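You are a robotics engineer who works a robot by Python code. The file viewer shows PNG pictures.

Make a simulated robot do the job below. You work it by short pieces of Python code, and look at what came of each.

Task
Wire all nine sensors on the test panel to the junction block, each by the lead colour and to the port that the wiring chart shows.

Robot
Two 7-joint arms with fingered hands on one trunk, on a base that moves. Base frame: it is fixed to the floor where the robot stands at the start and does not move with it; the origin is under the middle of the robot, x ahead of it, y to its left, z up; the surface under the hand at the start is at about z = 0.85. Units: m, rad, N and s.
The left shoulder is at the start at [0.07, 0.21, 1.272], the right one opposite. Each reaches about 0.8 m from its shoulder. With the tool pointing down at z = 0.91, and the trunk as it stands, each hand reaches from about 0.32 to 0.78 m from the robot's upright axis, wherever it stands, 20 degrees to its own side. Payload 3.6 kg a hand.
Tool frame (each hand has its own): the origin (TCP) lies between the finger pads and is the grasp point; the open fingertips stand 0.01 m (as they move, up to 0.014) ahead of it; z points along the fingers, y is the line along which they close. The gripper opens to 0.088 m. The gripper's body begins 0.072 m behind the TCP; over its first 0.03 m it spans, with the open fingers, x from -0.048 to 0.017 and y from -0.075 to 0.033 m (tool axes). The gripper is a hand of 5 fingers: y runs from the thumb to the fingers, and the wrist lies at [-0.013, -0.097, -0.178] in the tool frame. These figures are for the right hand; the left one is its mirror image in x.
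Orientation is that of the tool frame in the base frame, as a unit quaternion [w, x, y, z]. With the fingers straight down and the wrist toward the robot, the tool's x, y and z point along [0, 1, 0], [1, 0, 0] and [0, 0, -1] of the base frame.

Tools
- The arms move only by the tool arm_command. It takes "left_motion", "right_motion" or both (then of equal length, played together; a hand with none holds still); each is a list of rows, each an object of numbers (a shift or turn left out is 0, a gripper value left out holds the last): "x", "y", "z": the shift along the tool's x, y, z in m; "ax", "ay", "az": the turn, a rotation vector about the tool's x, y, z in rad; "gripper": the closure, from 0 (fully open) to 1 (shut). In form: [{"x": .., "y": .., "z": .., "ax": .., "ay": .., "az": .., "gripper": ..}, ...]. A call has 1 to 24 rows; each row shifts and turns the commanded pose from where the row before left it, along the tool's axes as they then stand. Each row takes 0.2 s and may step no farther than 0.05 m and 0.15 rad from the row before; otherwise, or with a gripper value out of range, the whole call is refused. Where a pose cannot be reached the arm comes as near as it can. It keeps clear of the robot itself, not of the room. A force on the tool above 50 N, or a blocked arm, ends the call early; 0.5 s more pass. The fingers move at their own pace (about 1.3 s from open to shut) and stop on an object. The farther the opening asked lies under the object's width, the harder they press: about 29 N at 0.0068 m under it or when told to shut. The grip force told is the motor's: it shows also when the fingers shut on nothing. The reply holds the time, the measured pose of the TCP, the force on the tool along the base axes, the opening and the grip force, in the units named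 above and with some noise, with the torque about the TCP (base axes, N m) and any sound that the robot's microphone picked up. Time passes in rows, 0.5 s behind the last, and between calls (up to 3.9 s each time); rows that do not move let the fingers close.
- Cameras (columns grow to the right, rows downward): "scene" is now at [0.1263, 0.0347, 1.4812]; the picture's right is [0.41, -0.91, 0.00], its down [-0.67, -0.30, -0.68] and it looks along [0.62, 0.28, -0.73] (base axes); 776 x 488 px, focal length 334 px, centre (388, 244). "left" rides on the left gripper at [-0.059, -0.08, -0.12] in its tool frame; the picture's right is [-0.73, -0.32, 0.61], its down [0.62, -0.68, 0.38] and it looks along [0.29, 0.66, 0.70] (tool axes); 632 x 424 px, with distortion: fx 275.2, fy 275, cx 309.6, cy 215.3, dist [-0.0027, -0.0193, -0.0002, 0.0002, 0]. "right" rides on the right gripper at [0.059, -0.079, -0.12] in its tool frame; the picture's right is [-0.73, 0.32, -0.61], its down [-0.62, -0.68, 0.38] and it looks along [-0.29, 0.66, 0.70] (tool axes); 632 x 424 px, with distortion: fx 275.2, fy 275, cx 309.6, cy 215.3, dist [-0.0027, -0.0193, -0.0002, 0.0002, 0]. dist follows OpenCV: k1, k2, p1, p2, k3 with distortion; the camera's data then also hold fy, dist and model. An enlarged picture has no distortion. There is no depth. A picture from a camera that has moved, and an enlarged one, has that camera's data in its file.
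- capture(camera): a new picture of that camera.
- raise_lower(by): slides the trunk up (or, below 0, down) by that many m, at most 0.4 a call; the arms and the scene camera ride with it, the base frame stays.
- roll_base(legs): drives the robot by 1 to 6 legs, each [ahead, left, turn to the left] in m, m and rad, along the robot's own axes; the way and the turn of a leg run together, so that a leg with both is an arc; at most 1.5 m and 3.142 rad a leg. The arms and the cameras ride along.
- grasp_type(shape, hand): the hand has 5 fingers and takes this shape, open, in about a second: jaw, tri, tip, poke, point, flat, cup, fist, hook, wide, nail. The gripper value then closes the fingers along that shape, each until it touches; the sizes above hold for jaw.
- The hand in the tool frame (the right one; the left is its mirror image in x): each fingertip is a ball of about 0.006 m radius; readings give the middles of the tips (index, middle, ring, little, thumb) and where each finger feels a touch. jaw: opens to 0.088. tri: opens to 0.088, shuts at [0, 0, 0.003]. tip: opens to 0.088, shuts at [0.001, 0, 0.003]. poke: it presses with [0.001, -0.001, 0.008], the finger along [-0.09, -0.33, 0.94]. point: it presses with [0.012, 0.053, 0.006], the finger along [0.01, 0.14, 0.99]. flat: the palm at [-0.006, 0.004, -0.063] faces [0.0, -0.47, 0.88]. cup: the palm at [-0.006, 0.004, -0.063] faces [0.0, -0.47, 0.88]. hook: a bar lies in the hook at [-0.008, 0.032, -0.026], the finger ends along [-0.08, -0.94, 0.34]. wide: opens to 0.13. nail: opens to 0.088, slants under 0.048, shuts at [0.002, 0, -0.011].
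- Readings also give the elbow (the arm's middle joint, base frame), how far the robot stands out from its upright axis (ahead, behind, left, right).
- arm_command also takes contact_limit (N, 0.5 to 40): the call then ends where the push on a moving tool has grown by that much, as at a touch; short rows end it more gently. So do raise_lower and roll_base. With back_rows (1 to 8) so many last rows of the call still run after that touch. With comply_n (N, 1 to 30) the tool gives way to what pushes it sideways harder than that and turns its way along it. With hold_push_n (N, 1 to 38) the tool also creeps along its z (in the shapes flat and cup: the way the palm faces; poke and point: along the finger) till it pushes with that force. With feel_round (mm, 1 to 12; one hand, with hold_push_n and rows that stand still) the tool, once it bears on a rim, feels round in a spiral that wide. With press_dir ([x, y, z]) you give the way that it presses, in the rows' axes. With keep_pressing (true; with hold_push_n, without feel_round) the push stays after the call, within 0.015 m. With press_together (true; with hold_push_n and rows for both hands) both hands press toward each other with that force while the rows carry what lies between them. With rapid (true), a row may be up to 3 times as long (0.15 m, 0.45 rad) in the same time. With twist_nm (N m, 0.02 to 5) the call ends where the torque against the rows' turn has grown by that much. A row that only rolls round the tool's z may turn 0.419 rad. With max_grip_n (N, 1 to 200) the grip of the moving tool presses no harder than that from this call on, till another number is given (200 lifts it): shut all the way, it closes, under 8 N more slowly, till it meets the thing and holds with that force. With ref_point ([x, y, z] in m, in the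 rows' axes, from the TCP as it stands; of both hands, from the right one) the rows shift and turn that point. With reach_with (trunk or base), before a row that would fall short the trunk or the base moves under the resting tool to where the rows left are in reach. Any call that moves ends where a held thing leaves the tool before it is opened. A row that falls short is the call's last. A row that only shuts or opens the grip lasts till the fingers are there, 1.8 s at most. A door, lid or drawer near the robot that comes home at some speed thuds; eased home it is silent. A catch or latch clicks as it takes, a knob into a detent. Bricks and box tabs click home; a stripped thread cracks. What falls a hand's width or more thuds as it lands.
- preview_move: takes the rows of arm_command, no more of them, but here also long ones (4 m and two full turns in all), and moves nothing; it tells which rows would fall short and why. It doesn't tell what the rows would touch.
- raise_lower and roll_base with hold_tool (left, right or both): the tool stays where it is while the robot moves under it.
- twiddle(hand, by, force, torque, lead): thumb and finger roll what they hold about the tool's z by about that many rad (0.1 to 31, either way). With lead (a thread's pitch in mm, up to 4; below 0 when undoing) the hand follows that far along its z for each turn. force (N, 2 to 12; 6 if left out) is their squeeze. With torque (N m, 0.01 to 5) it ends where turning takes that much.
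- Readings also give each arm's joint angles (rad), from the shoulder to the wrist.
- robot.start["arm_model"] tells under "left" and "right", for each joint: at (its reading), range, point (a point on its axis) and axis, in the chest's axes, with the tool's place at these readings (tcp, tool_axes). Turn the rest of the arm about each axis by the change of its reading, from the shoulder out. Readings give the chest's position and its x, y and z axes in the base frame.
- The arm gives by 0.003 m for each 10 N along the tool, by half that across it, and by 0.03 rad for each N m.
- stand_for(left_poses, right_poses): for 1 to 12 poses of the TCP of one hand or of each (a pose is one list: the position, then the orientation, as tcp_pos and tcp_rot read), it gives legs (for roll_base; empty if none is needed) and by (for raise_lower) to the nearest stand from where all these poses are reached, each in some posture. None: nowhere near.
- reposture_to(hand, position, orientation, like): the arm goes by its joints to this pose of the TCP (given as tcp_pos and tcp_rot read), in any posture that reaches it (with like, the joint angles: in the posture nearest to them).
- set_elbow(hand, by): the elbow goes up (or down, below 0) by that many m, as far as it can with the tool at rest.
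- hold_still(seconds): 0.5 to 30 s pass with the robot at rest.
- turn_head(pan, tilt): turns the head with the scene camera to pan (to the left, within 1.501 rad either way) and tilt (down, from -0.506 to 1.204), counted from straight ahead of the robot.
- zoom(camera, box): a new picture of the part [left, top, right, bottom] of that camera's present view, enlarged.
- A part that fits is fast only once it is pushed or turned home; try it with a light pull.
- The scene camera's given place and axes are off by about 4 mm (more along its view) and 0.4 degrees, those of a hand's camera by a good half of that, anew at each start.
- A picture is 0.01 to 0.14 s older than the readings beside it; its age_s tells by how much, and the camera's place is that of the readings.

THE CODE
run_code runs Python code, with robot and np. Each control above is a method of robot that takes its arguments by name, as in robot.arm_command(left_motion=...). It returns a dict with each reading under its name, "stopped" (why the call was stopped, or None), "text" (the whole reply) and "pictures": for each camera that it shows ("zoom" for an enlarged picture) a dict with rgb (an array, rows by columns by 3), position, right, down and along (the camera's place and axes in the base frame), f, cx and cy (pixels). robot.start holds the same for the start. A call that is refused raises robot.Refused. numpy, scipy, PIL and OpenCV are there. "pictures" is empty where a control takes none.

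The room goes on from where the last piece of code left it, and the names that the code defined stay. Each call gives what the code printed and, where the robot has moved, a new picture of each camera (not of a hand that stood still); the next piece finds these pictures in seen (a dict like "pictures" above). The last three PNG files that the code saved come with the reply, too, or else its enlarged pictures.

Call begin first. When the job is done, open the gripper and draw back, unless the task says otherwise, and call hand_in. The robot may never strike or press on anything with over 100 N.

Request:
begin()

```text
The code runs in /workdir/runs/start0.
time_s: 0.0
left_tcp_pos: [0.43, 0.3897, 1.2123]
left_tcp_rot: [-0.001, 0.707, 0.707, -0.001]
left_force: [-0.3, 0.8, 1.0]
left_wrist_torque: [-0.01, 0.01, -0.01]
left_width: 0.0877
left_gripper_force: 0.0
left_shape: jaw
left_fingertips: [[-0.0048, 0.049, 0.0024], [0.0087, 0.0497, 0.0027], [0.0232, 0.0495, 0.0004], [0.0361, 0.0479, -0.0157], [0.0, -0.0499, 0.0007]]
left_joint angles: [-0.44, 1.522, 0.892, 2.117, 1.449, -1.415, 0.515]
left_elbow: [0.0905, 0.5189, 1.2719]
right_tcp_pos: [0.4676, -0.0742, 1.2535]
right_tcp_rot: [0.0, 0.708, 0.706, -0.001]
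right_force: [-0.8, 0.8, 0.3]
right_wrist_torque: [-0.03, -0.01, -0.01]
right_width: 0.0879
right_gripper_force: 0.0
right_shape: jaw
right_fingertips: [[0.0056, 0.0485, 0.0014], [-0.0089, 0.0506, 0.0029], [-0.0236, 0.0507, 0.0001], [-0.0359, 0.048, -0.0157], [0.0001, -0.0497, 0.0013]]
right_joint angles: [2.225, 0.63, -1.752, 2.051, 1.494, -1.412, 1.428]
right_elbow: [0.2821, -0.3659, 1.431]
trunk travel left (down, up): [-0.808, 0.132]
robot x, y, heading: [0.0034, -0.0037, -0.001]
stands out: [0.532, 0.267, 0.584, 0.431]
chest position: [0.0031, 0.0022, 1.2717]
chest axes: [[1.0, 0.0, -0.0021], [0.0, 1.0, -0.001], [0.0021, 0.001, 1.0]]
head pan, tilt: [0.426, 0.822]
at 0 s; pictures: scene, right, left
```

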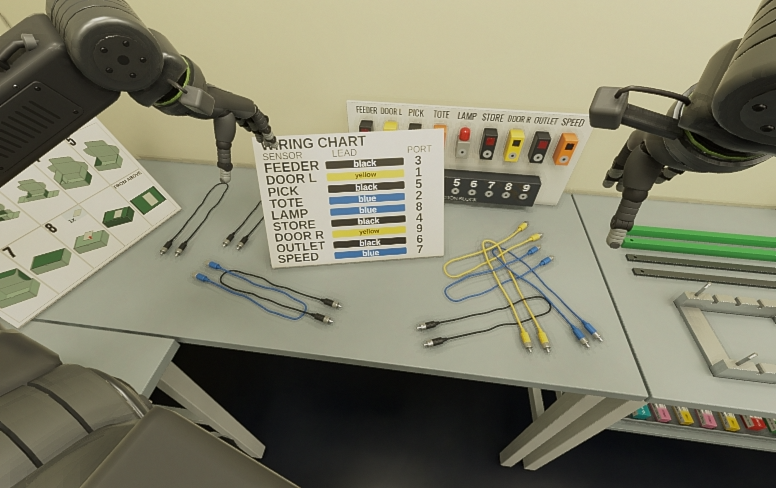

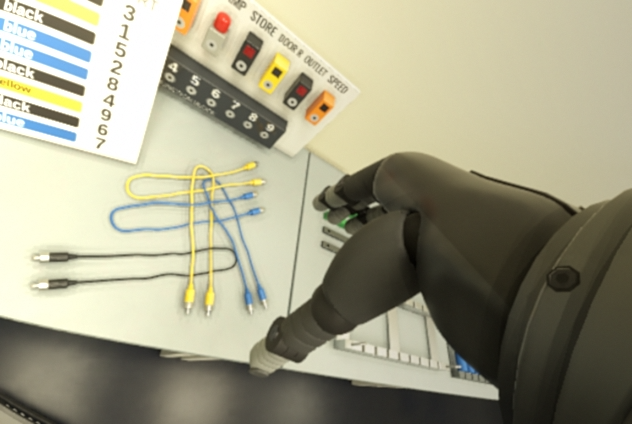

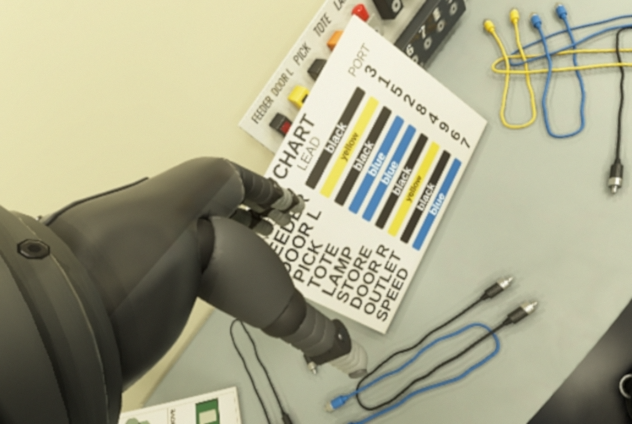

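```python
print(robot.start.keys())
for k,v in robot.start.items():
    if k not in ('pictures','text'): print(k, v)
r=robot.zoom(camera='scene', box=[250,110,460,280])
r=robot.zoom(camera='scene', box=[400,90,600,220])
r=robot.zoom(camera='scene', box=[400,210,620,360])
```

```text
dict_keys(['stopped', 'text', 'time_s', 'left_tcp_pos', 'left_tcp_rot', 'left_force', 'left_wrist_torque', 'left_width', 'left_gripper_force', 'left_shape', 'left_fingertips', 'left_joint angles', 'left_elbow', 'right_tcp_pos', 'right_tcp_rot', 'right_force', 'right_wrist_torque', 'right_width', 'right_gripper_force', 'right_shape', 'right_fingertips', 'right_joint angles', 'right_elbow', 'trunk travel left (down, up)', 'robot x, y, heading', 'stands out', 'chest position', 'chest axes', 'head pan, tilt', 'pictures', 'arm_model'])
stopped None
time_s 0.0
left_tcp_pos [0.43, 0.3897, 1.2123]
left_tcp_rot [-0.001, 0.707, 0.707, -0.001]
left_force [-0.3, 0.8, 1.0]
left_wrist_torque [-0.01, 0.01, -0.01]
left_width 0.0877
left_gripper_force 0.0
left_shape jaw
left_fingertips [[-0.0048, 0.049, 0.0024], [0.0087, 0.0497, 0.0027], [0.0232, 0.0495, 0.0004], [0.0361, 0.0479, -0.0157], [0.0, -0.0499, 0.0007]]
left_joint angles [-0.44, 1.522, 0.892, 2.117, 1.449, -1.415, 0.515]
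left_elbow [0.0905, 0.5189, 1.2719]
right_tcp_pos [0.4676, -0.0742, 1.2535]
right_tcp_rot [0.0, 0.708, 0.706, -0.001]
right_force [-0.8, 0.8, 0.3]
right_wrist_torque [-0.03, -0.01, -0.01]
right_width 0.0879
right_gripper_force 0.0
right_shape jaw
right_fingertips [[0.0056, 0.0485, 0.0014], [-0.0089, 0.0506, 0.0029], [-0.0236, 0.0507, 0.0001], [-0.0359, 0.048, -0.0157], [0.0001, -0.0497, 0.0013]]
right_joint angles [2.225, 0.63, -1.752, 2.051, 1.494, -1.412, 1.428]
right_elbow [0.2821, -0.3659, 1.431]
trunk travel left (down, up) [-0.808, 0.132]
robot x, y, heading [0.0034, -0.0037, -0.001]
stands out [0.532, 0.267, 0.584, 0.431]
chest position [0.0031, 0.0022, 1.2717]
chest axes [[1.0, 0.0, -0.0021], [0.0, 1.0, -0.001], [0.0021, 0.001, 1.0]]
head pan, tilt [0.426, 0.822]
arm_model {'left': {'at': [-0.44035, 1.52228, 0.89099, 2.11708, 1.44845, -1.41476, 0.51435], 'range': [[-1.15192, 2.96706], [-0.40143, 2.56563], [-2.56563, 2.56563], [0.03491, 2.51327], [-2.86234, 2.86234], [-1.41372, 1.41372], [-3.00197, 3.00197]], 'point': [[0.0673, 0.141, 0.0004], [0.0673, 0.209, 0.0005], [0.0654, 0.3009, -0.0034], [0.0872, 0.5165, 0.0001], [0.1728, 0.4965, 0.0424], [0.327, 0.4, 0.1208], [0.3603, 0.4001, 0.0769]], 'axis': [[0.0, -1.0, -0.001], [0.9055, 0.0004, -0.4243], [0.0206, -0.9989, 0.0429], [0.4378, -0.0296, -0.8986], [-0.7787, 0.4871, -0.3954], [-0.3926, -0.8699, -0.2985], [-0.6044, -0.0006, 0.7967]], 'slides': [False, False, False, False, False, False, False], 'tcp': [0.4245, 0.3876, -0.0568], 'tool_axes': [[0.0007, 1.0, 0.0013], [1.0, -0.0007, 0.0033], [0.0033, 0.0013, -1.0]]}, 'right': {'at': [2.22582, 0.62971, -1.75301, 2.05041, 1.49453, -1.41162, 1.42716], 'range': [[-1.15192, 2.96706], [-0.40143, 2.56563], [-2.56563, 2.56563], [0.03491, 2.51327], [-2.86234, 2.86234], [-1.41372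, 1.41372], [-3.00197, 3.00197]], 'point': [[0.0673, -0.1437, 0.0001], [0.0673, -0.2116, 0.0001], [0.1262, -0.2659, 0.0454], [0.2802, -0.3693, 0.1575], [0.3239, -0.2828, 0.1693], [0.3655, -0.0894, 0.1613], [0.3987, -0.0894, 0.1175]], 'axis': [[0.0, -1.0, -0.001], [0.6108, 0.0008, -0.7918], [0.6399, -0.5895, 0.493], [-0.5162, 0.1455, 0.844], [0.2099, 0.9769, -0.0401], [0.7886, -0.1449, 0.5975], [0.6039, -0.0002, -0.7971]], 'slides': [False, False, False, False, False, False, False], 'tcp': [0.4629, -0.0768, -0.0162], 'tool_axes': [[0.0015, 1.0, 0.0009], [1.0, -0.0015, 0.0026], [0.0026, 0.0009, -1.0]]}}
at 0 s; pictures: 002_zoom.png, 003_zoom.png, 004_zoom.png
```

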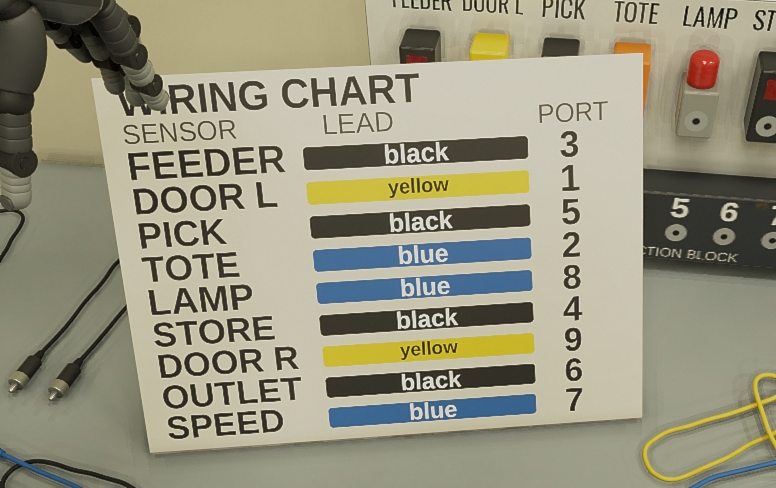

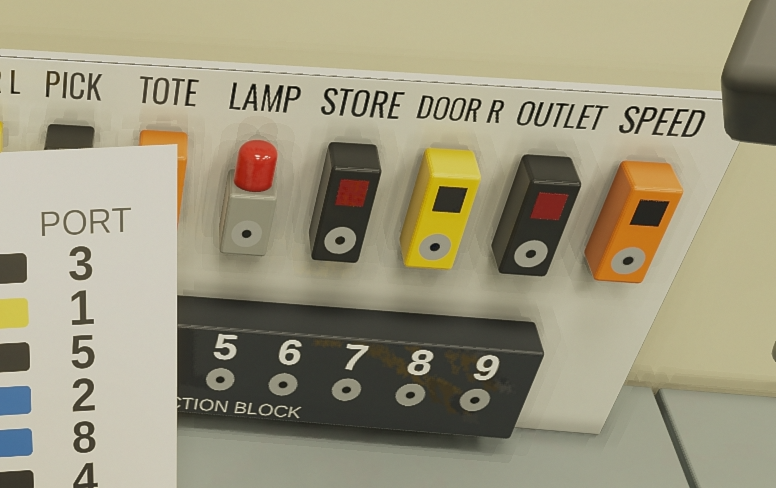

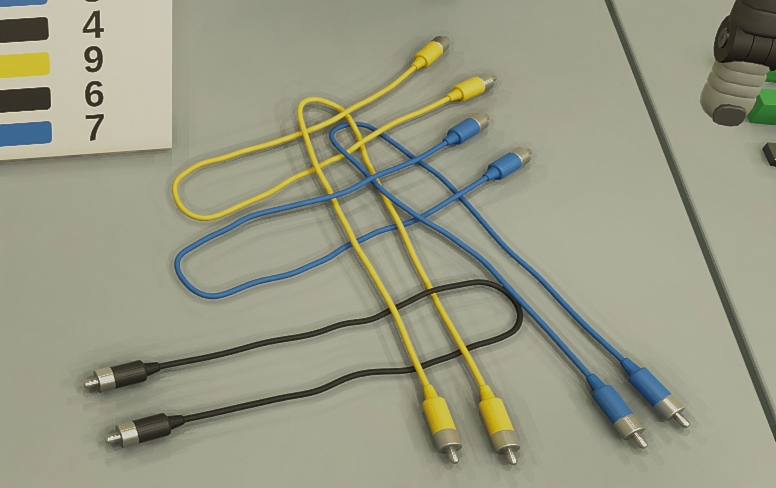

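```python
r=robot.zoom(camera='scene', box=[140,160,360,340])
r=robot.zoom(camera='scene', box=[500,310,620,370])
r=robot.zoom(camera='scene', box=[330,85,470,175])
for k,v in robot.start['pictures'].items(): print(k,{a:b for a,b in v.items() if a!='rgb'})
```

```text
scene {'position': array([0.1263, 0.0347, 1.4812]), 'right': array([ 4.127e-01, -9.109e-01,  1.000e-04]), 'down': array([-0.6688, -0.3031, -0.6789]), 'along': array([ 0.6184,  0.2801, -0.7342]), 'f': 334.2, 'cx': 388.0, 'cy': 244.0, 'age_s': 0.046}
right {'position': array([ 0.3903, -0.015 ,  1.3734]), 'right': array([ 0.3222, -0.7263,  0.6073]), 'down': array([-0.6833, -0.6224, -0.3817]), 'along': array([ 0.6552, -0.2919, -0.6967]), 'f': 275.2, 'cx': 309.6, 'cy': 215.3, 'fy': 275.0, 'dist': array([-0.0027, -0.0193, -0.0002,  0.0002,  0.    ]), 'model': 'radial', 'age_s': 0.033}
left {'position': array([0.3502, 0.3302, 1.3331]), 'right': array([-0.3228, -0.7267, -0.6063]), 'down': array([-0.6818,  0.6229, -0.3837]), 'along': array([ 0.6566,  0.2895, -0.6966]), 'f': 275.2, 'cx': 309.6, 'cy': 215.3, 'fy': 275.0, 'dist': array([-0.0027, -0.0193, -0.0002,  0.0002,  0.    ]), 'model': 'radial', 'age_s': 0.039}
at 0 s; pictures: 005_zoom.png, 006_zoom.png, 007_zoom.png
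```

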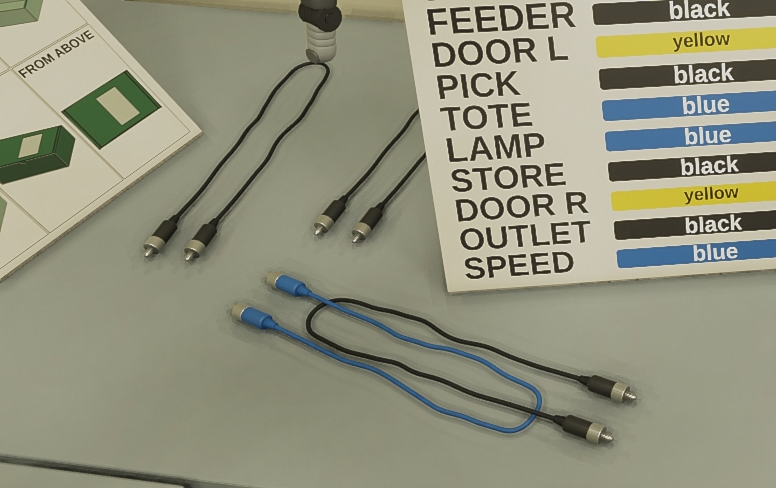

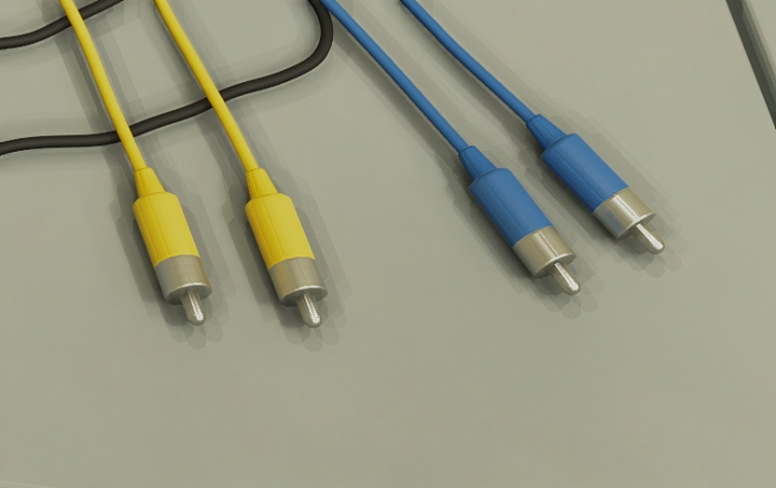

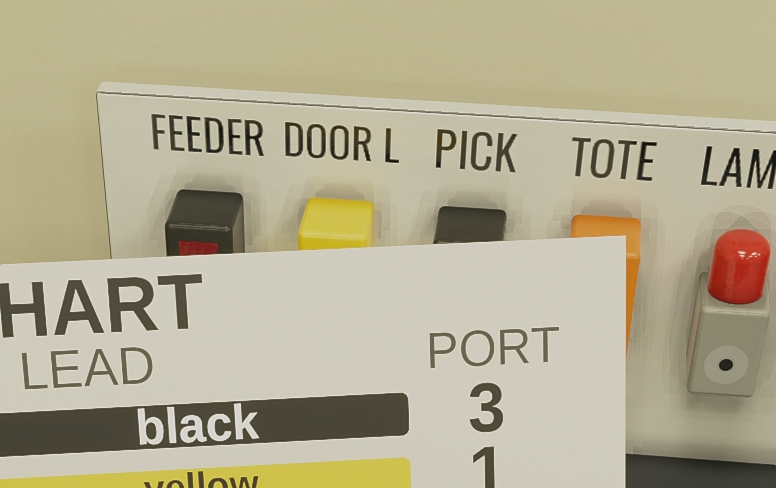

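```python
import cv2
from scipy.spatial.transform import Rotation as Rot
from PIL import Image
np.set_printoptions(precision=4, suppress=True, linewidth=160)
def ray(p,u,v):
    if 'dist' in p and p.get('dist') is not None:
        K=np.array([[p['f'],0,p['cx']],[0,p.get('fy',p['f']),p['cy']],[0,0,1]])
        x,y=cv2.undistortPoints(np.array([[[u,v]]],float),K,np.array(p['dist'],float))[0,0]
    else:
        x=(u-p['cx'])/p['f']; y=(v-p['cy'])/p.get('fy',p['f'])
    d=np.array(p['along'])+x*np.array(p['right'])+y*np.array(p['down'])
    return np.array(p['position'],float), d/np.linalg.norm(d)
def onz(p,u,v,z=0.85):
    o,d=ray(p,u,v); return o+d*(z-o[2])/d[2]
def onplane(p,u,v,P,n):
    o,d=ray(p,u,v); return o+d*np.dot(P-o,n)/np.dot(d,n)
def tri(obs):
    A=np.zeros((3,3));b=np.zeros(3);L=[]
    for p,u,v in obs:
        o,d=ray(p,u,v);M=np.eye(3)-np.outer(d,d);A+=M;b+=M@o;L.append((o,M))
    X=np.linalg.solve(A,b)
    return X,[round(float(np.linalg.norm(M@(X-o))),4) for o,M in L]
def proj(p,X):
    X=np.asarray(X,float)-p['position']
    z=X@p['along'];x=X@p['right']/z;y=X@p['down']/z
    if p.get('dist') is not None:
        k1,k2,p1,p2,k3=p['dist'];r2=x*x+y*y;g=1+k1*r2+k2*r2*r2+k3*r2**3
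        x,y=x*g+2*p1*x*y+p2*(r2+2*x*x),y*g+p1*(r2+2*y*y)+2*p2*x*y
    return np.array([p['f']*x+p['cx'],p.get('fy',p['f'])*y+p['cy']]).T
P0=robot.start['pictures'];S=P0['scene'];Rr=P0['right'];Lf=P0['left']
print('chart BL',tri([(S,272,268),(Lf,386,334)]))
print('chart BR',tri([(S,444,256),(Lf,487,122),(Rr,136,163)]))
print('chart TR',tri([(S,444,128),(Lf,352,15)]))
print('chart TL?',)
print('panel TL',tri([(S,347,100),(Lf,238,123)]))
print('panel TR',tri([(S,592,113),(Rr,360,90)]))
print('panel BR',tri([(S,556,206),(Rr,293,157)]))
print('port9',tri([(S,525,196),(Rr,266,135)]))
print('port5',tri([(S,455,192),(Rr,191,89)]))
print('speed',tri([(S,564,161),(Rr,313,117)]))
print('lamp',tri([(S,462,152),(Rr,213,45)]))
print('black plug',tri([(S,419,327),(Rr,33,257)]))
print('yellow plug',tri([(S,531,351),(Rr,187,314)]))
for n,(u,v) in dict(tblNL=(175,340),tblNR=(648,398),tblFR=(573,193),blk1=(162,252),blk2=(225,244),blu=(195,275),blk3=(340,306),blk4=(419,327),y=(531,351),b=(600,340),y2=(525,225),b2=(552,258)).items(): print(n,onz(S,u,v))
```

```text
chart BL (array([0.4772, 0.5017, 0.8424]), [0.0029, 0.0029])
chart BR (array([0.6903, 0.1329, 0.8469]), [0.0069, 0.0042, 0.0035])
chart TR (array([0.8191, 0.2101, 1.1116]), [0.0053, 0.0053])
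chart TL?
panel TL (array([0.8241, 0.461 , 1.1271]), [0.0055, 0.0055])
panel TR (array([ 0.3462, -0.0024,  1.3907]), [0.0065, 0.0065])
panel BR (array([ 1.1768, -0.1321,  0.716 ]), [0.0001, 0.0001])
port9 (array([ 1.0114, -0.0131,  0.845 ]), [0.0024, 0.0024])
port5 (array([0.921 , 0.1803, 0.8667]), [0.0057, 0.0057])
speed (array([ 1.0705, -0.0782,  0.9527]), [0.0056, 0.0056])
lamp (array([0.9321, 0.1817, 0.9919]), [0.0038, 0.0038])
black plug (array([0.472 , 0.1209, 0.8464]), [0.0017, 0.0017])
yellow plug (array([ 0.5187, -0.1063,  0.8384]), [0.0013, 0.0013])
tblNL [0.2372 0.5601 0.85  ]
tblNR [ 0.5069 -0.3079  0.85  ]
tblFR [ 1.0762 -0.1434  0.85  ]
blk1 [0.3982 0.7822 0.85  ]
blk2 [0.4849 0.6574 0.85  ]
blu [0.3781 0.6507 0.85  ]
blk3 [0.4455 0.295  0.85  ]
blk4 [0.4693 0.1188 0.85  ]
y [ 0.5116 -0.1024  0.85  ]
b [ 0.5937 -0.2267  0.85  ]
y2 [ 0.8755 -0.0343  0.85  ]
b2 [ 0.7826 -0.114   0.85  ]
at 0 s; pictures: none, as the robot has not moved
```

```python
def save(p,name):
    Image.fromarray(p['rgb']).save(name)
views={}
for nm,(pan,tilt) in dict(a=(-0.6,0.7),b=(1.2,0.7),c=(0.2,1.2)).items():
    robot.turn_head(pan=pan,tilt=tilt)
    r=robot.capture(camera='scene'); views[nm]=r['pictures']['scene']; save(views[nm],f'v_{nm}.png')
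robot.turn_head(pan=0.3,tilt=0.75)
```

```text
at 7 s; pictures: scene, v_a.png, v_b.png, v_c.png
```

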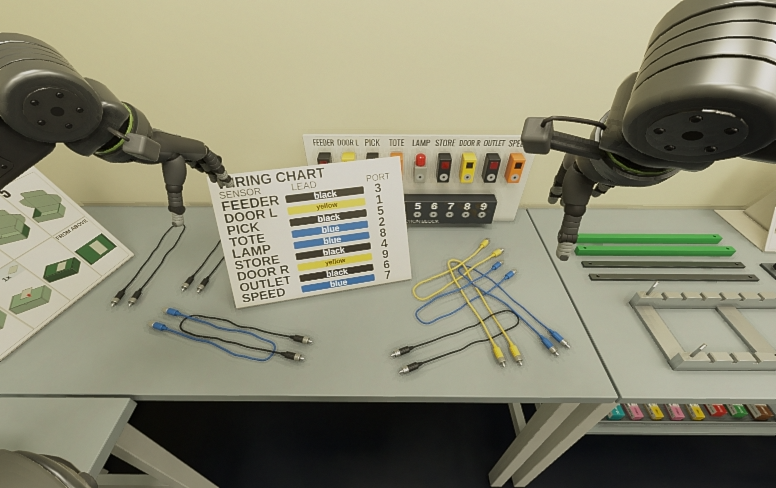

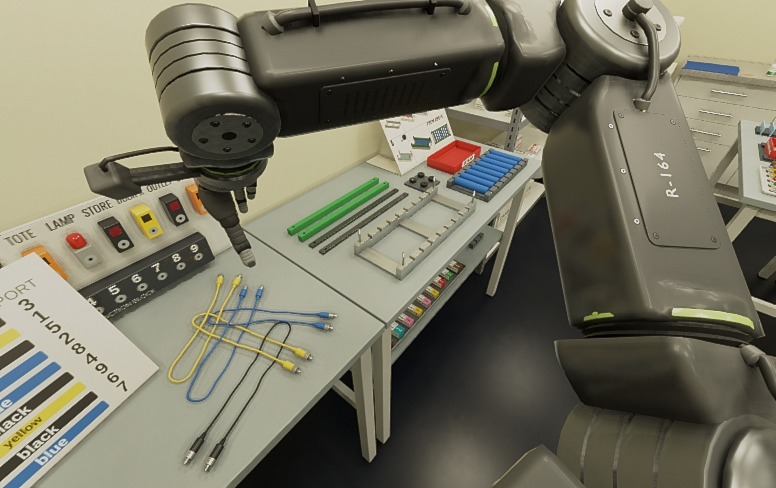

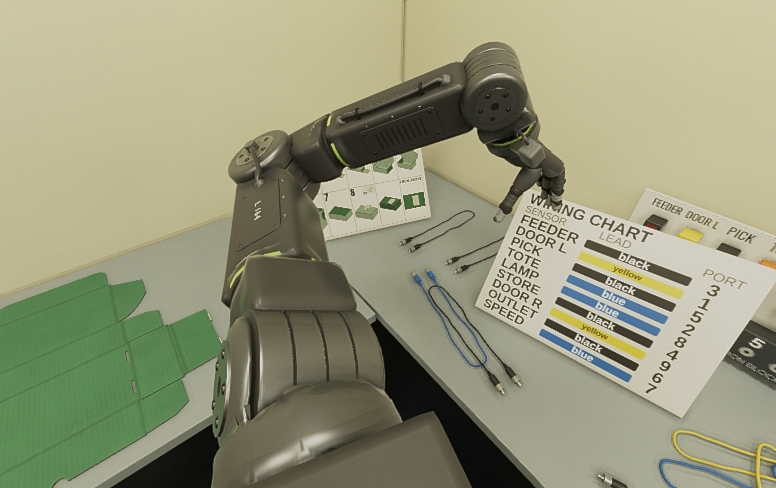

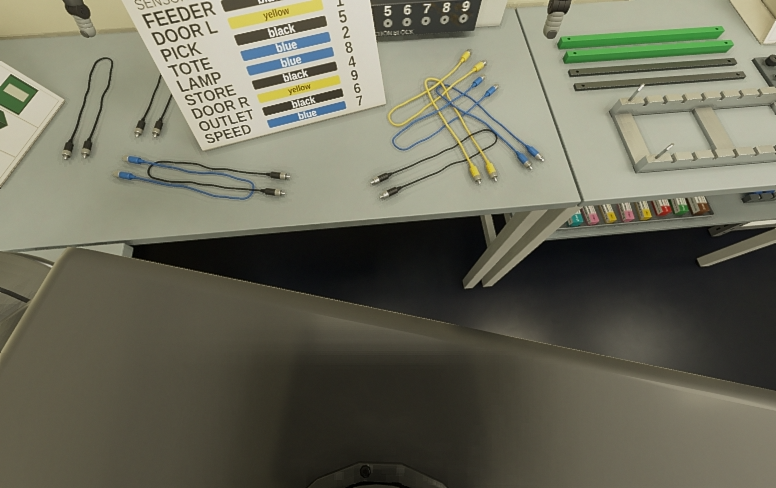

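```python
S=seen['scene']
a=onz(S,140,398);b=onz(S,615,402);print(a,b,np.arctan2(a[0]-b[0],a[1]-b[1]))
a=onz(S,80,207);b=onz(S,527,209);print(a,b,np.arctan2(a[0]-b[0],a[1]-b[1]))
a=onz(S,615,402);b=onz(S,527,209);print(a,b,np.arctan2(b[1]-a[1],b[0]-a[0]))
print('left table corner',onz(S,136,400),onz(S,97,468))
ST={'last':robot.start}
def upd(r):
    if 'left_tcp_pos' in r or 'right_tcp_pos' in r: ST['last']={**ST['last'],**{k:v for k,v in r.items() if k!='pictures'}}
    return r
def q2R(q): return Rot.from_quat([q[1],q[2],q[3],q[0]]).as_matrix()
def R2q(R):
    q=Rot.from_matrix(R).as_quat(); return [float(q[3]),float(q[0]),float(q[1]),float(q[2])]
def pose(h):
    r=ST['last']; return np.array(r[h+'_tcp_pos'],float), q2R(r[h+'_tcp_rot'])
r=robot.hold_still(seconds=0.5); print(r['text']); print(r.keys())
import inspect
print([m for m in dir(robot) if not m.startswith('_')])
```

```text
[0.244  0.5462 0.85  ] [ 0.4997 -0.3009  0.85  ] -0.29316312446144555
[0.6588 1.2109 0.85  ] [ 1.0687 -0.1412  0.85  ] -0.2943588909547943
[ 0.4997 -0.3009  0.85  ] [ 1.0687 -0.1412  0.85  ] 0.2736306339564239
left table corner [0.2389 0.5504 0.85  ] [0.1346 0.522  0.85  ]
time_s: 7.4
left_tcp_pos: [0.4301, 0.3896, 1.2123]
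left_tcp_rot: [-0.001, 0.707, 0.707, -0.001]
left_force: [-1.0, -0.7, -0.3]
left_mean force: [0.16, 0.0, -0.28]
left_wrist_torque: [0.01, -0.02, -0.02]
left_width: 0.0877
left_gripper_force: 0.0
left_shape: jaw
left_fingertips: [[-0.0048, 0.049, 0.0024], [0.0087, 0.0497, 0.0027], [0.0232, 0.0495, 0.0004], [0.0361, 0.0479, -0.0157], [0.0, -0.0499, 0.0007]]
left_joint angles: [-0.44, 1.524, 0.89, 2.115, 1.45, -1.414, 0.515]
left_elbow: [0.0905, 0.5189, 1.2719]
right_tcp_pos: [0.4678, -0.0743, 1.2534]
right_tcp_rot: [0.0, 0.708, 0.706, -0.002]
right_force: [0.3, 0.4, -0.3]
right_mean force: [0.27, 0.26, -0.12]
right_wrist_torque: [0.0, -0.04, 0.0]
right_width: 0.0879
right_gripper_force: 0.1
right_shape: jaw
right_fingertips: [[0.0056, 0.0485, 0.0014], [-0.0089, 0.0506, 0.0029], [-0.0236, 0.0507, 0.0001], [-0.0359, 0.048, -0.0157], [0.0001, -0.0497, 0.0013]]
right_joint angles: [2.225, 0.63, -1.752, 2.049, 1.496, -1.412, 1.426]
right_elbow: [0.2821, -0.3659, 1.431]
trunk travel left (down, up): [-0.808, 0.132]
robot x, y, heading: [0.0034, -0.0037, -0.001]
stands out: [0.532, 0.267, 0.584, 0.431]
chest position: [0.003, 0.0022, 1.2717]
chest axes: [[1.0, 0.0, -0.0021], [0.0, 1.0, -0.001], [0.0021, 0.001, 1.0]]
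head pan, tilt: [0.302, 0.749]
dict_keys(['stopped', 'text', 'time_s', 'left_tcp_pos', 'left_tcp_rot', 'left_force', 'left_mean force', 'left_wrist_torque', 'left_width', 'left_gripper_force', 'left_shape', 'left_fingertips', 'left_joint angles', 'left_elbow', 'right_tcp_pos', 'right_tcp_rot', 'right_force', 'right_mean force', 'right_wrist_torque', 'right_width', 'right_gripper_force', 'right_shape', 'right_fingertips', 'right_joint angles', 'right_elbow', 'trunk travel left (down, up)', 'robot x, y, heading', 'stands out', 'chest position', 'chest axes', 'head pan, tilt', 'pictures'])
['Refused', 'start']
at 7 s; pictures: scene
```

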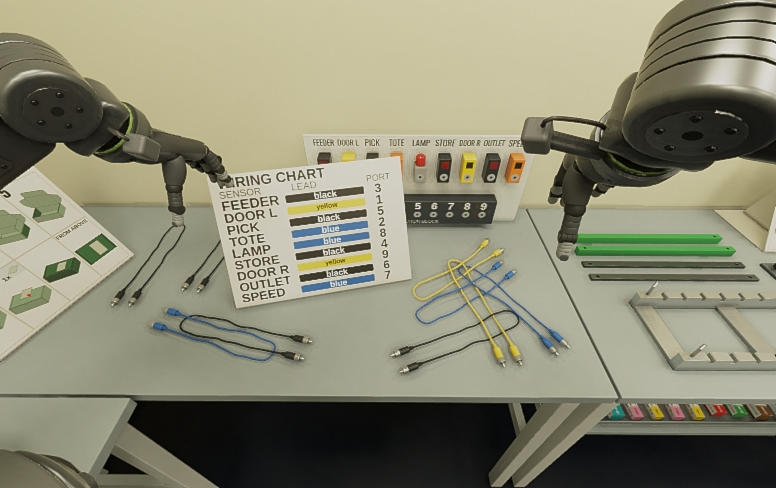

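```python
TH=0.29
RT=Rot.from_euler('z',TH).as_matrix()   # table axes (d,l,z) in base
def T2B(p): return RT@np.asarray(p,float)
def B2T(p): return (RT.T@np.asarray(p,float).T).T
def brief(r,h=None):
    s=f"t={r.get('time_s')} stop={r.get('stopped')}"
    for hh in ([h] if h else ['left','right']):
        if hh+'_tcp_pos' in r:
            s+=f"\n {hh} T={B2T(r[hh+'_tcp_pos'])} F={B2T(r.get(hh+'_mean force',r[hh+'_force'])).round(1)} w={r[hh+'_width']} g={r[hh+'_gripper_force']} q={r[hh+'_joint angles']}"
    known=set(robot.start.keys())|{'left_mean force','right_mean force'}
    for k in r:
        if k not in known: s+=f"\n  {k}: {r[k]}"
    print(s)
def mkrows(p0,R0,p1,R1,step=0.04,astep=0.14,n=None):
    rv=Rot.from_matrix(R0.T@R1).as_rotvec()
    if n is None: n=max(1,int(np.ceil(np.linalg.norm(p1-p0)/step)),int(np.ceil(np.linalg.norm(rv)/astep)))
    rows=[];R=R0.copy();dR=Rot.from_rotvec(rv/n).as_matrix()
    for i in range(n):
        d=R.T@(p1-p0)/n
        rows.append(dict(x=float(d[0]),y=float(d[1]),z=float(d[2]),ax=float(rv[0]/n),ay=float(rv[1]/n),az=float(rv[2]/n)))
        R=R@dR
    return rows
def cmd(h,rows,**kw):
    r=upd(robot.arm_command(**{h+'_motion':rows},**kw)); return r
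def goto(h,pT,RTt=None,step=0.04,astep=0.14,v=True,**kw):
    """pose given in table frame"""
    p0,R0=pose(h); p1=T2B(pT); R1=R0 if RTt is None else RT@RTt
    rows=mkrows(p0,R0,p1,R1,step,astep)
    for i in range(0,len(rows),24):
        r=cmd(h,rows[i:i+24],**kw)
        if r['stopped']: break
    if v:
        brief(r,h); p,R=pose(h); print('  err',B2T(p-p1), np.degrees(np.linalg.norm(Rot.from_matrix(R.T@R1).as_rotvec())).round(1))
    return r
def prev(h,pT,RTt=None):
    p0,R0=pose(h); p1=T2B(pT); R1=R0 if RTt is None else RT@RTt
    r=robot.preview_move(**{h+'_motion':mkrows(p0,R0,p1,R1,n=8)}); print(r['text']); return r
def poseT(h):
    p,R=pose(h); return B2T(p),RT.T@R
RDOWN=np.array([[0,1,0],[1,0,0],[0,0,-1.]]).T
def Rz(a): return Rot.from_euler('z',a).as_matrix()
def Ry(a): return Rot.from_euler('y',a).as_matrix()
def Rx(a): return Rot.from_euler('x',a).as_matrix()
upd(r)
r=upd(robot.roll_base(legs=[[0,0,0.29]])); brief(r); print(r['robot x, y, heading'])
upd(robot.turn_head(pan=0.0,tilt=0.75))
prev('right',[0.68,-0.25,1.25],Rz(0.9)@RDOWN)
```

```text
t=8.9 stop=None
 left T=[0.4303 0.3884 1.2122] F=[-0.3  0.6  0.6] w=0.0877 g=0.1 q=[-0.44, 1.524, 0.89, 2.115, 1.45, -1.414, 0.515]
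 right T=[ 0.4681 -0.0746  1.2539] F=[ 0.2 -0.3 -1.1] w=0.0879 g=0.1 q=[2.225, 0.63, -1.754, 2.049, 1.496, -1.412, 1.424]
[0.0002, 0.0034, 0.285]
every row is in reach
right fingertips at the last pose, as now bent (base frame): [[0.735, -0.001, 1.249], [0.749, -0.005, 1.248], [0.762, -0.01, 1.251], [0.773, -0.017, 1.267], [0.703, -0.094, 1.25]]
at 10 s; pictures: scene, right, left
```

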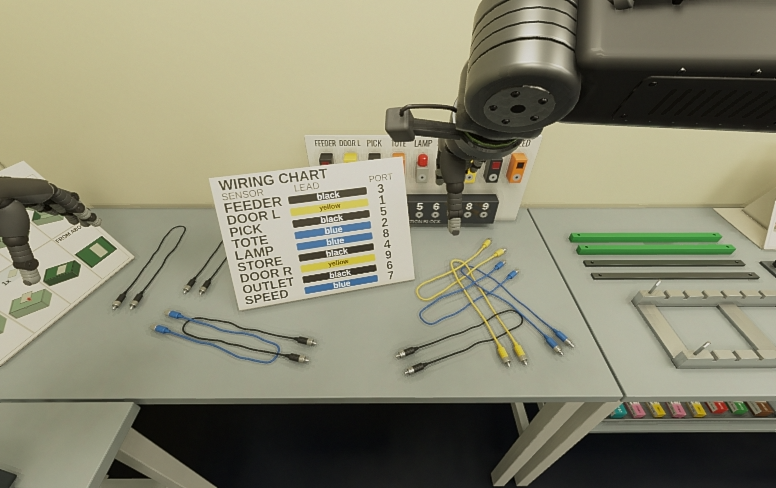

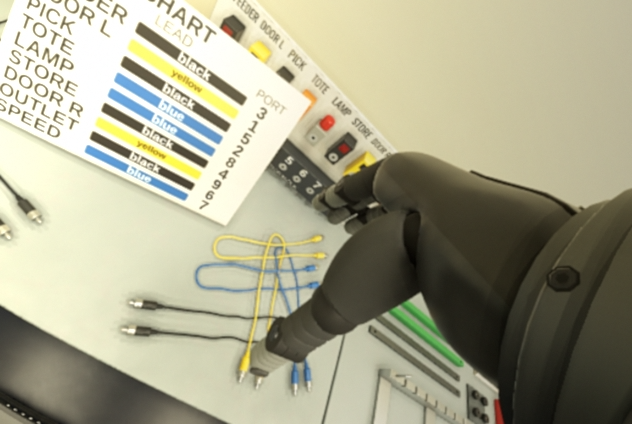

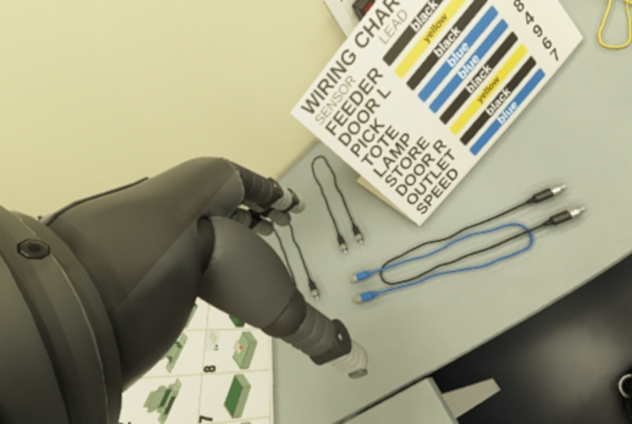

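```python
V1=dict(seen)
r=goto('right',[0.70,-0.22,1.27],Rz(1.0)@RDOWN)
```

```text
t=12.4 stop=None
 right T=[ 0.6855 -0.2128  1.2715] F=[ 0.8  0.5 -0.3] w=0.0878 g=0.0 q=[1.93, 0.309, -1.876, 0.344, 2.374, -1.421, -0.894]
  right hand out of reach, approached as far as the arm can: row 8 (row 8: joint 6 at its end (1 is at the shoulder); short by 0.017 m and 0.07 rad)
  right joints allow a turn about the tool's z of: [1.92, 0.0]
  err [-0.0145  0.0072  0.0015] 3.5
at 12 s; pictures: scene, right
```

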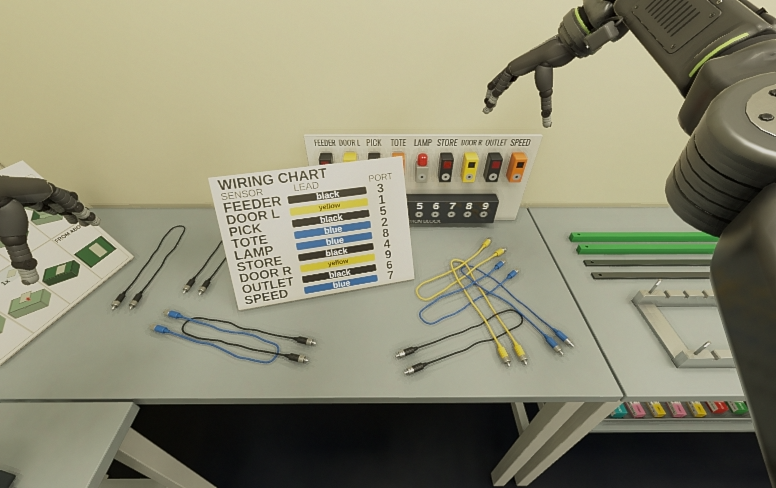

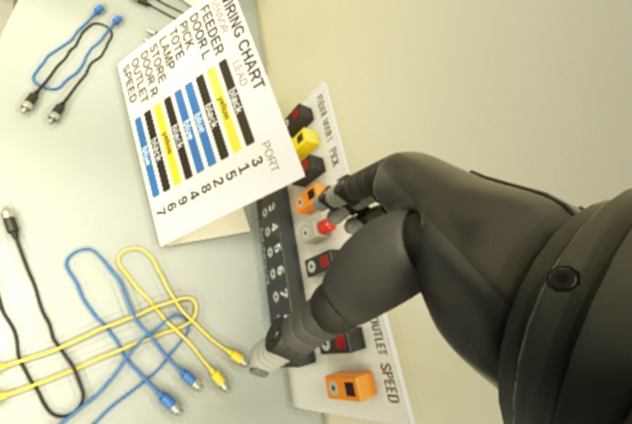

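```python
V2=dict(seen)
r=robot.zoom(camera='right',box=[130,80,380,290])
print(r['text'])
Sc=V2['scene'];Rc=V2['right']
def triT(obs):
    X,e=tri(obs);return B2T(X),e
print('BR',triT([(Sc,414,280),(Rc,160,246),(V1['right'],225,225),(V1['left'],583,38)]))
print('BL',triT([(Sc,239,309),(Rc,117,66),(V1['left'],419,225)]))
print('TR',triT([(Sc,402,157),(Rc,305,176),(V1['right'],310,94)]))
print('TL',triT([(Sc,208,178),(V1['left'],291,113)]))
print('panel TL',triT([(Sc,305,134),(Rc,325,82)]))
print('foot back R',B2T(onz(Rc,250,232)),'foot back L',B2T(onz(V1['left'],356,178)))
print('speed socket',triT([(Sc,515,176),(Rc,334,388)]))
print('port5',triT([(Sc,419,215),(Rc,268,259)]))
```

```text
1.99 times; it has an f, cx and cy of its own
BR (array([ 0.6952, -0.0677,  0.8522]), [0.0084, 0.0001, 0.0028, 0.0056])
BL (array([0.5997, 0.3409, 0.8515]), [0.0031, 0.0045, 0.0057])
TR (array([ 0.8466, -0.0289,  1.1106]), [0.0085, 0.0014, 0.0099])
TL (array([0.7385, 0.3737, 1.1162]), [0.0036, 0.0036])
panel TL (array([0.9379, 0.2089, 1.1179]), [0.0024, 0.0024])
foot back R [ 0.8815 -0.0262  0.85  ] foot back L [0.8004 0.3826 0.85  ]
speed socket (array([ 0.9216, -0.3434,  1.004 ]), [0.0013, 0.0013])
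port5 (array([ 0.9077, -0.0937,  0.8781]), [0.0048, 0.0048])
at 12 s; pictures: 024_zoom.png
```

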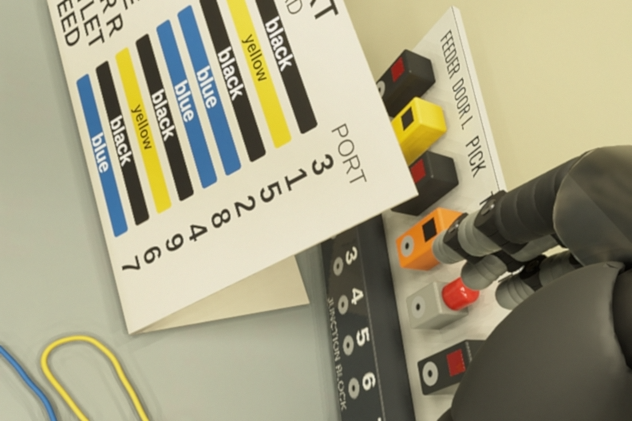

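```python
import time
r=goto('right',[0.52,-0.15,1.15],Rz(0.3)@RDOWN)
def grip(h,g,n=1,**kw):
    return cmd(h,[dict(gripper=float(g))]*n,**kw)
for sh in ['tri','tip','nail']:
    r=upd(robot.grasp_type(shape=sh,hand='right'))
    print(sh,r['right_width'],r['right_fingertips'])
    for g in (0.7,0.83):
        r=grip('right',g,2); print(g,r['right_width'],r['right_fingertips'])
    r=robot.zoom(camera='scene',box=[400,120,700,350]); save(r['pictures']['zoom'],f's_{sh}.png')
```

```text
t=14.5 stop=None
 right T=[ 0.5197 -0.1469  1.1482] F=[ 0.7 -0.1 -0.4] w=0.0878 g=0.2 q=[2.232, 0.824, -2.19, 2.047, 1.353, -0.864, 1.019]
  right joints allow a turn about the tool's z of: [1.745, -1.745]
  err [-0.0003  0.0031 -0.0018] 0.4
tri 0.0862 [[0.0066, 0.0492, 0.0029], [-0.0064, 0.0501, 0.0025], [-0.0212, -0.0058, -0.0429], [-0.0315, -0.0075, -0.0465], [0.0001, -0.0497, 0.0013]]
0.7 0.0274 [[0.0075, 0.0189, 0.0036], [-0.0074, 0.0198, 0.0032], [-0.0205, -0.0061, -0.0463], [-0.0307, -0.0069, -0.0512], [0.0011, -0.0198, 0.0027]]
0.83 0.0143 [[0.0081, 0.0131, 0.0031], [-0.0068, 0.0133, 0.003], [-0.0205, -0.0061, -0.0463], [-0.0311, -0.0069, -0.0518], [-0.0001, -0.0137, 0.0022]]
tip 0.0824 [[0.0011, 0.049, 0.0023], [-0.0063, -0.0022, -0.0391], [-0.0205, -0.0061, -0.0463], [-0.0311, -0.0069, -0.0518], [-0.0002, -0.0482, 0.0014]]
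0.7 0.0254 [[-0.0003, 0.0178, 0.0026], [-0.0063, -0.0022, -0.0391], [-0.0205, -0.0061, -0.0463], [-0.0311, -0.0069, -0.0518], [0.0001, -0.0185, 0.0016]]
0.83 0.0136 [[-0.0001, 0.0136, 0.0036], [-0.0078, -0.0027, -0.0405], [-0.0204, -0.0062, -0.0463], [-0.0311, -0.0069, -0.0518], [-0.0013, -0.0148, 0.0031]]
nail 0.0787 [[-0.0004, 0.0442, 0.0036], [-0.0072, -0.0026, -0.0384], [-0.0204, -0.0062, -0.0463], [-0.0311, -0.0069, -0.0518], [0.0, -0.0494, 0.0024]]
0.7 0.0259 [[0.0018, 0.0187, -0.0114], [-0.0072, -0.0026, -0.0384], [-0.0207, -0.0064, -0.0457], [-0.0311, -0.0069, -0.0518], [0.0011, -0.0192, -0.0113]]
0.83 0.0137 [[0.0021, 0.0142, -0.0097], [-0.0067, -0.0041, -0.0407], [-0.0207, -0.0064, -0.0457], [-0.0311, -0.0069, -0.0518], [0.0017, -0.0138, -0.0121]]
at 27 s; pictures: scene, right, s_tri.png, s_tip.png, s_nail.png
```

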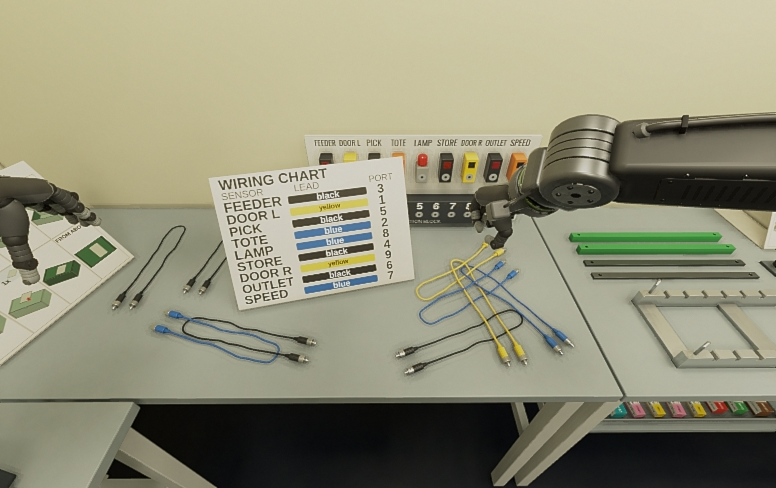

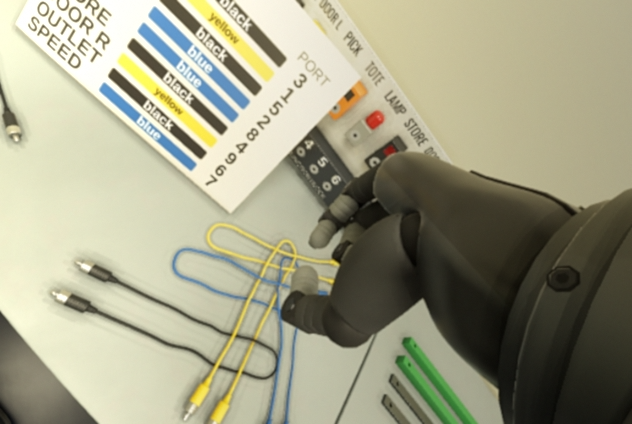

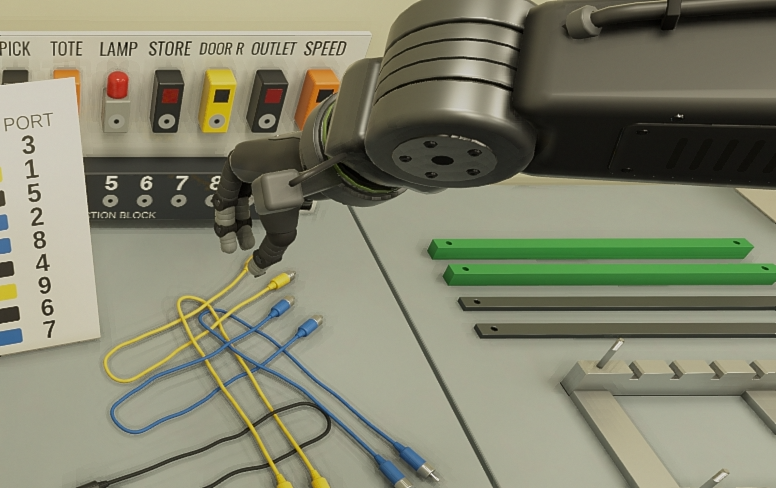

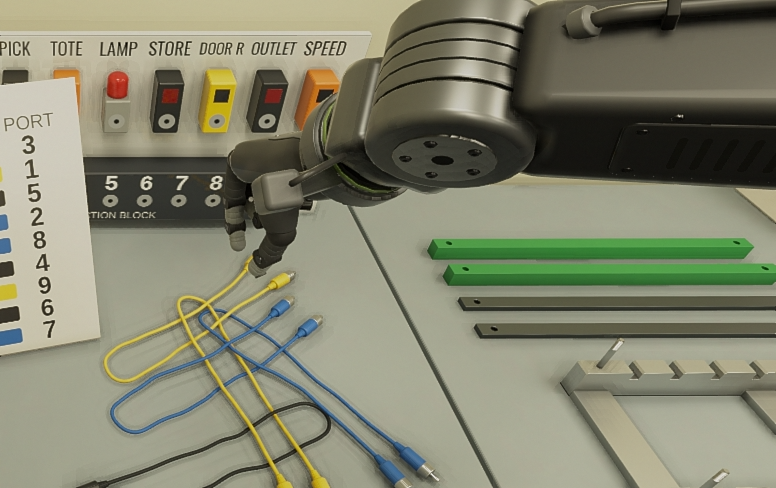

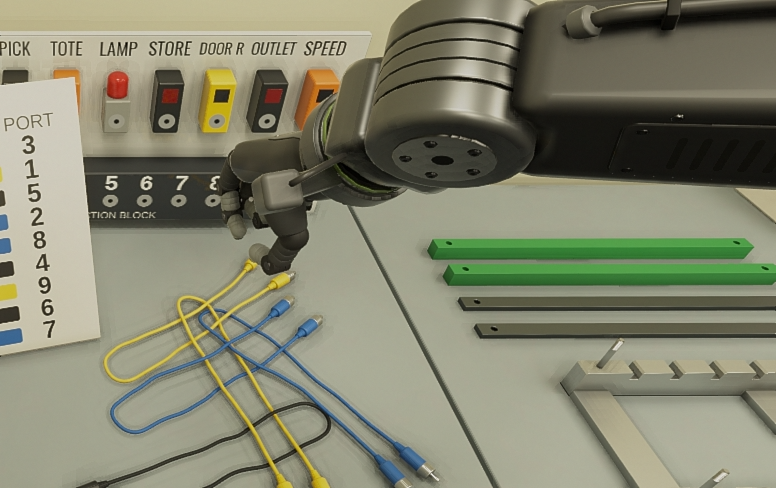

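```python
r=upd(robot.grasp_type(shape='tip',hand='right'))
r=goto('left',[0.62,0.42,1.25],Rz(-0.2)@RDOWN)
upd(robot.turn_head(pan=0.6,tilt=0.7))
```

```text
t=30.9 stop=None
 left T=[0.6172 0.4207 1.2503] F=[-0.2  0.1 -0.6] w=0.0877 g=0.0 q=[-0.874, 2.189, 0.927, 1.14, 2.014, -1.044, -0.136]
  left joints allow a turn about the tool's z of: [0.524, -1.396]
  err [-0.0028  0.0007  0.0003] 0.3
at 32 s; pictures: scene, right, left
```

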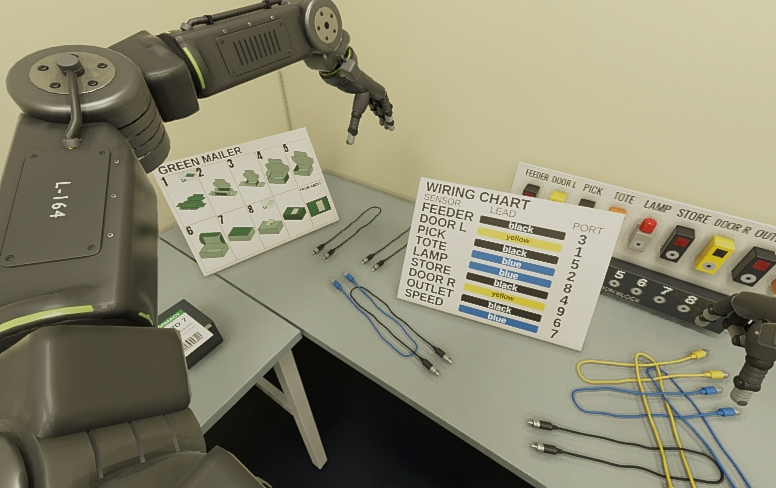

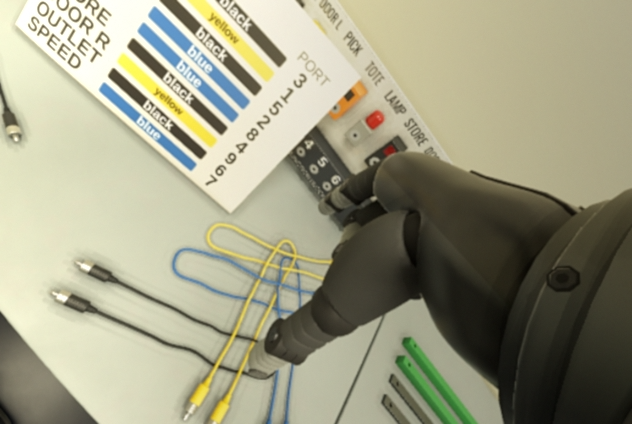

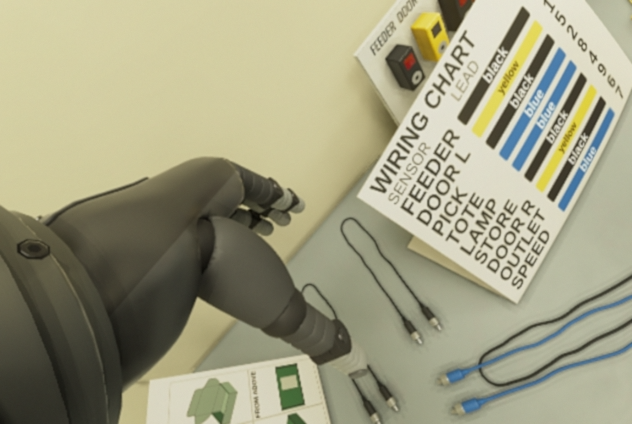

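```python
def sample(p,pts):
    uv=proj(p,pts.reshape(-1,3)).reshape(pts.shape[0],pts.shape[1],2).astype(np.float32)
    z=((pts-p['position'])@p['along'])
    uv[z<0.02]=-10
    return cv2.remap(p['rgb'],uv[...,0],uv[...,1],cv2.INTER_CUBIC,borderValue=(0,0,0))
def topview(p,d0,d1,l0,l1,z=0.853,res=0.001,grid=0.05):
    ds=np.arange(d1,d0,-res);ls=np.arange(l1,l0,-res)
    D,L=np.meshgrid(ds,ls,indexing='ij');pts=np.stack([D,L,np.full_like(D,z)],-1)@RT.T
    im=np.ascontiguousarray(sample(p,pts))
    if grid:
        ov=im.copy()
        for d in np.arange(np.ceil(d0/grid)*grid,d1,grid):
            y=int(round((d1-d)/res));cv2.line(ov,(0,y),(im.shape[1],y),(255,0,0),1);cv2.putText(im,f'{d:.2f}',(2,y-2),0,0.4,(200,0,0),1);cv2.putText(ov,f'{d:.2f}',(2,y-2),0,0.4,(200,0,0),1)
        for l in np.arange(np.ceil(l0/grid)*grid,l1,grid):
            x=int(round((l1-l)/res));cv2.line(ov,(x,0),(x,im.shape[0]),(255,0,0),1);cv2.putText(im,f'{l:.2f}',(x+2,12),0,0.4,(200,0,0),1);cv2.putText(ov,f'{l:.2f}',(x+2,12),0,0.4,(200,0,0),1)
        im=cv2.addWeighted(im,0.75,ov,0.25,0)
    return im
Image.fromarray(topview(seen['scene'],0.3,1.05,-0.3,1.2,res=0.00125,grid=0.1)).save('top1.png')
Image.fromarray(topview(V2['scene'],0.3,1.05,-0.6,0.9,res=0.00125,grid=0.1)).save('top2.png')
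```

```text
at 32 s; pictures: top1.png, top2.png
```

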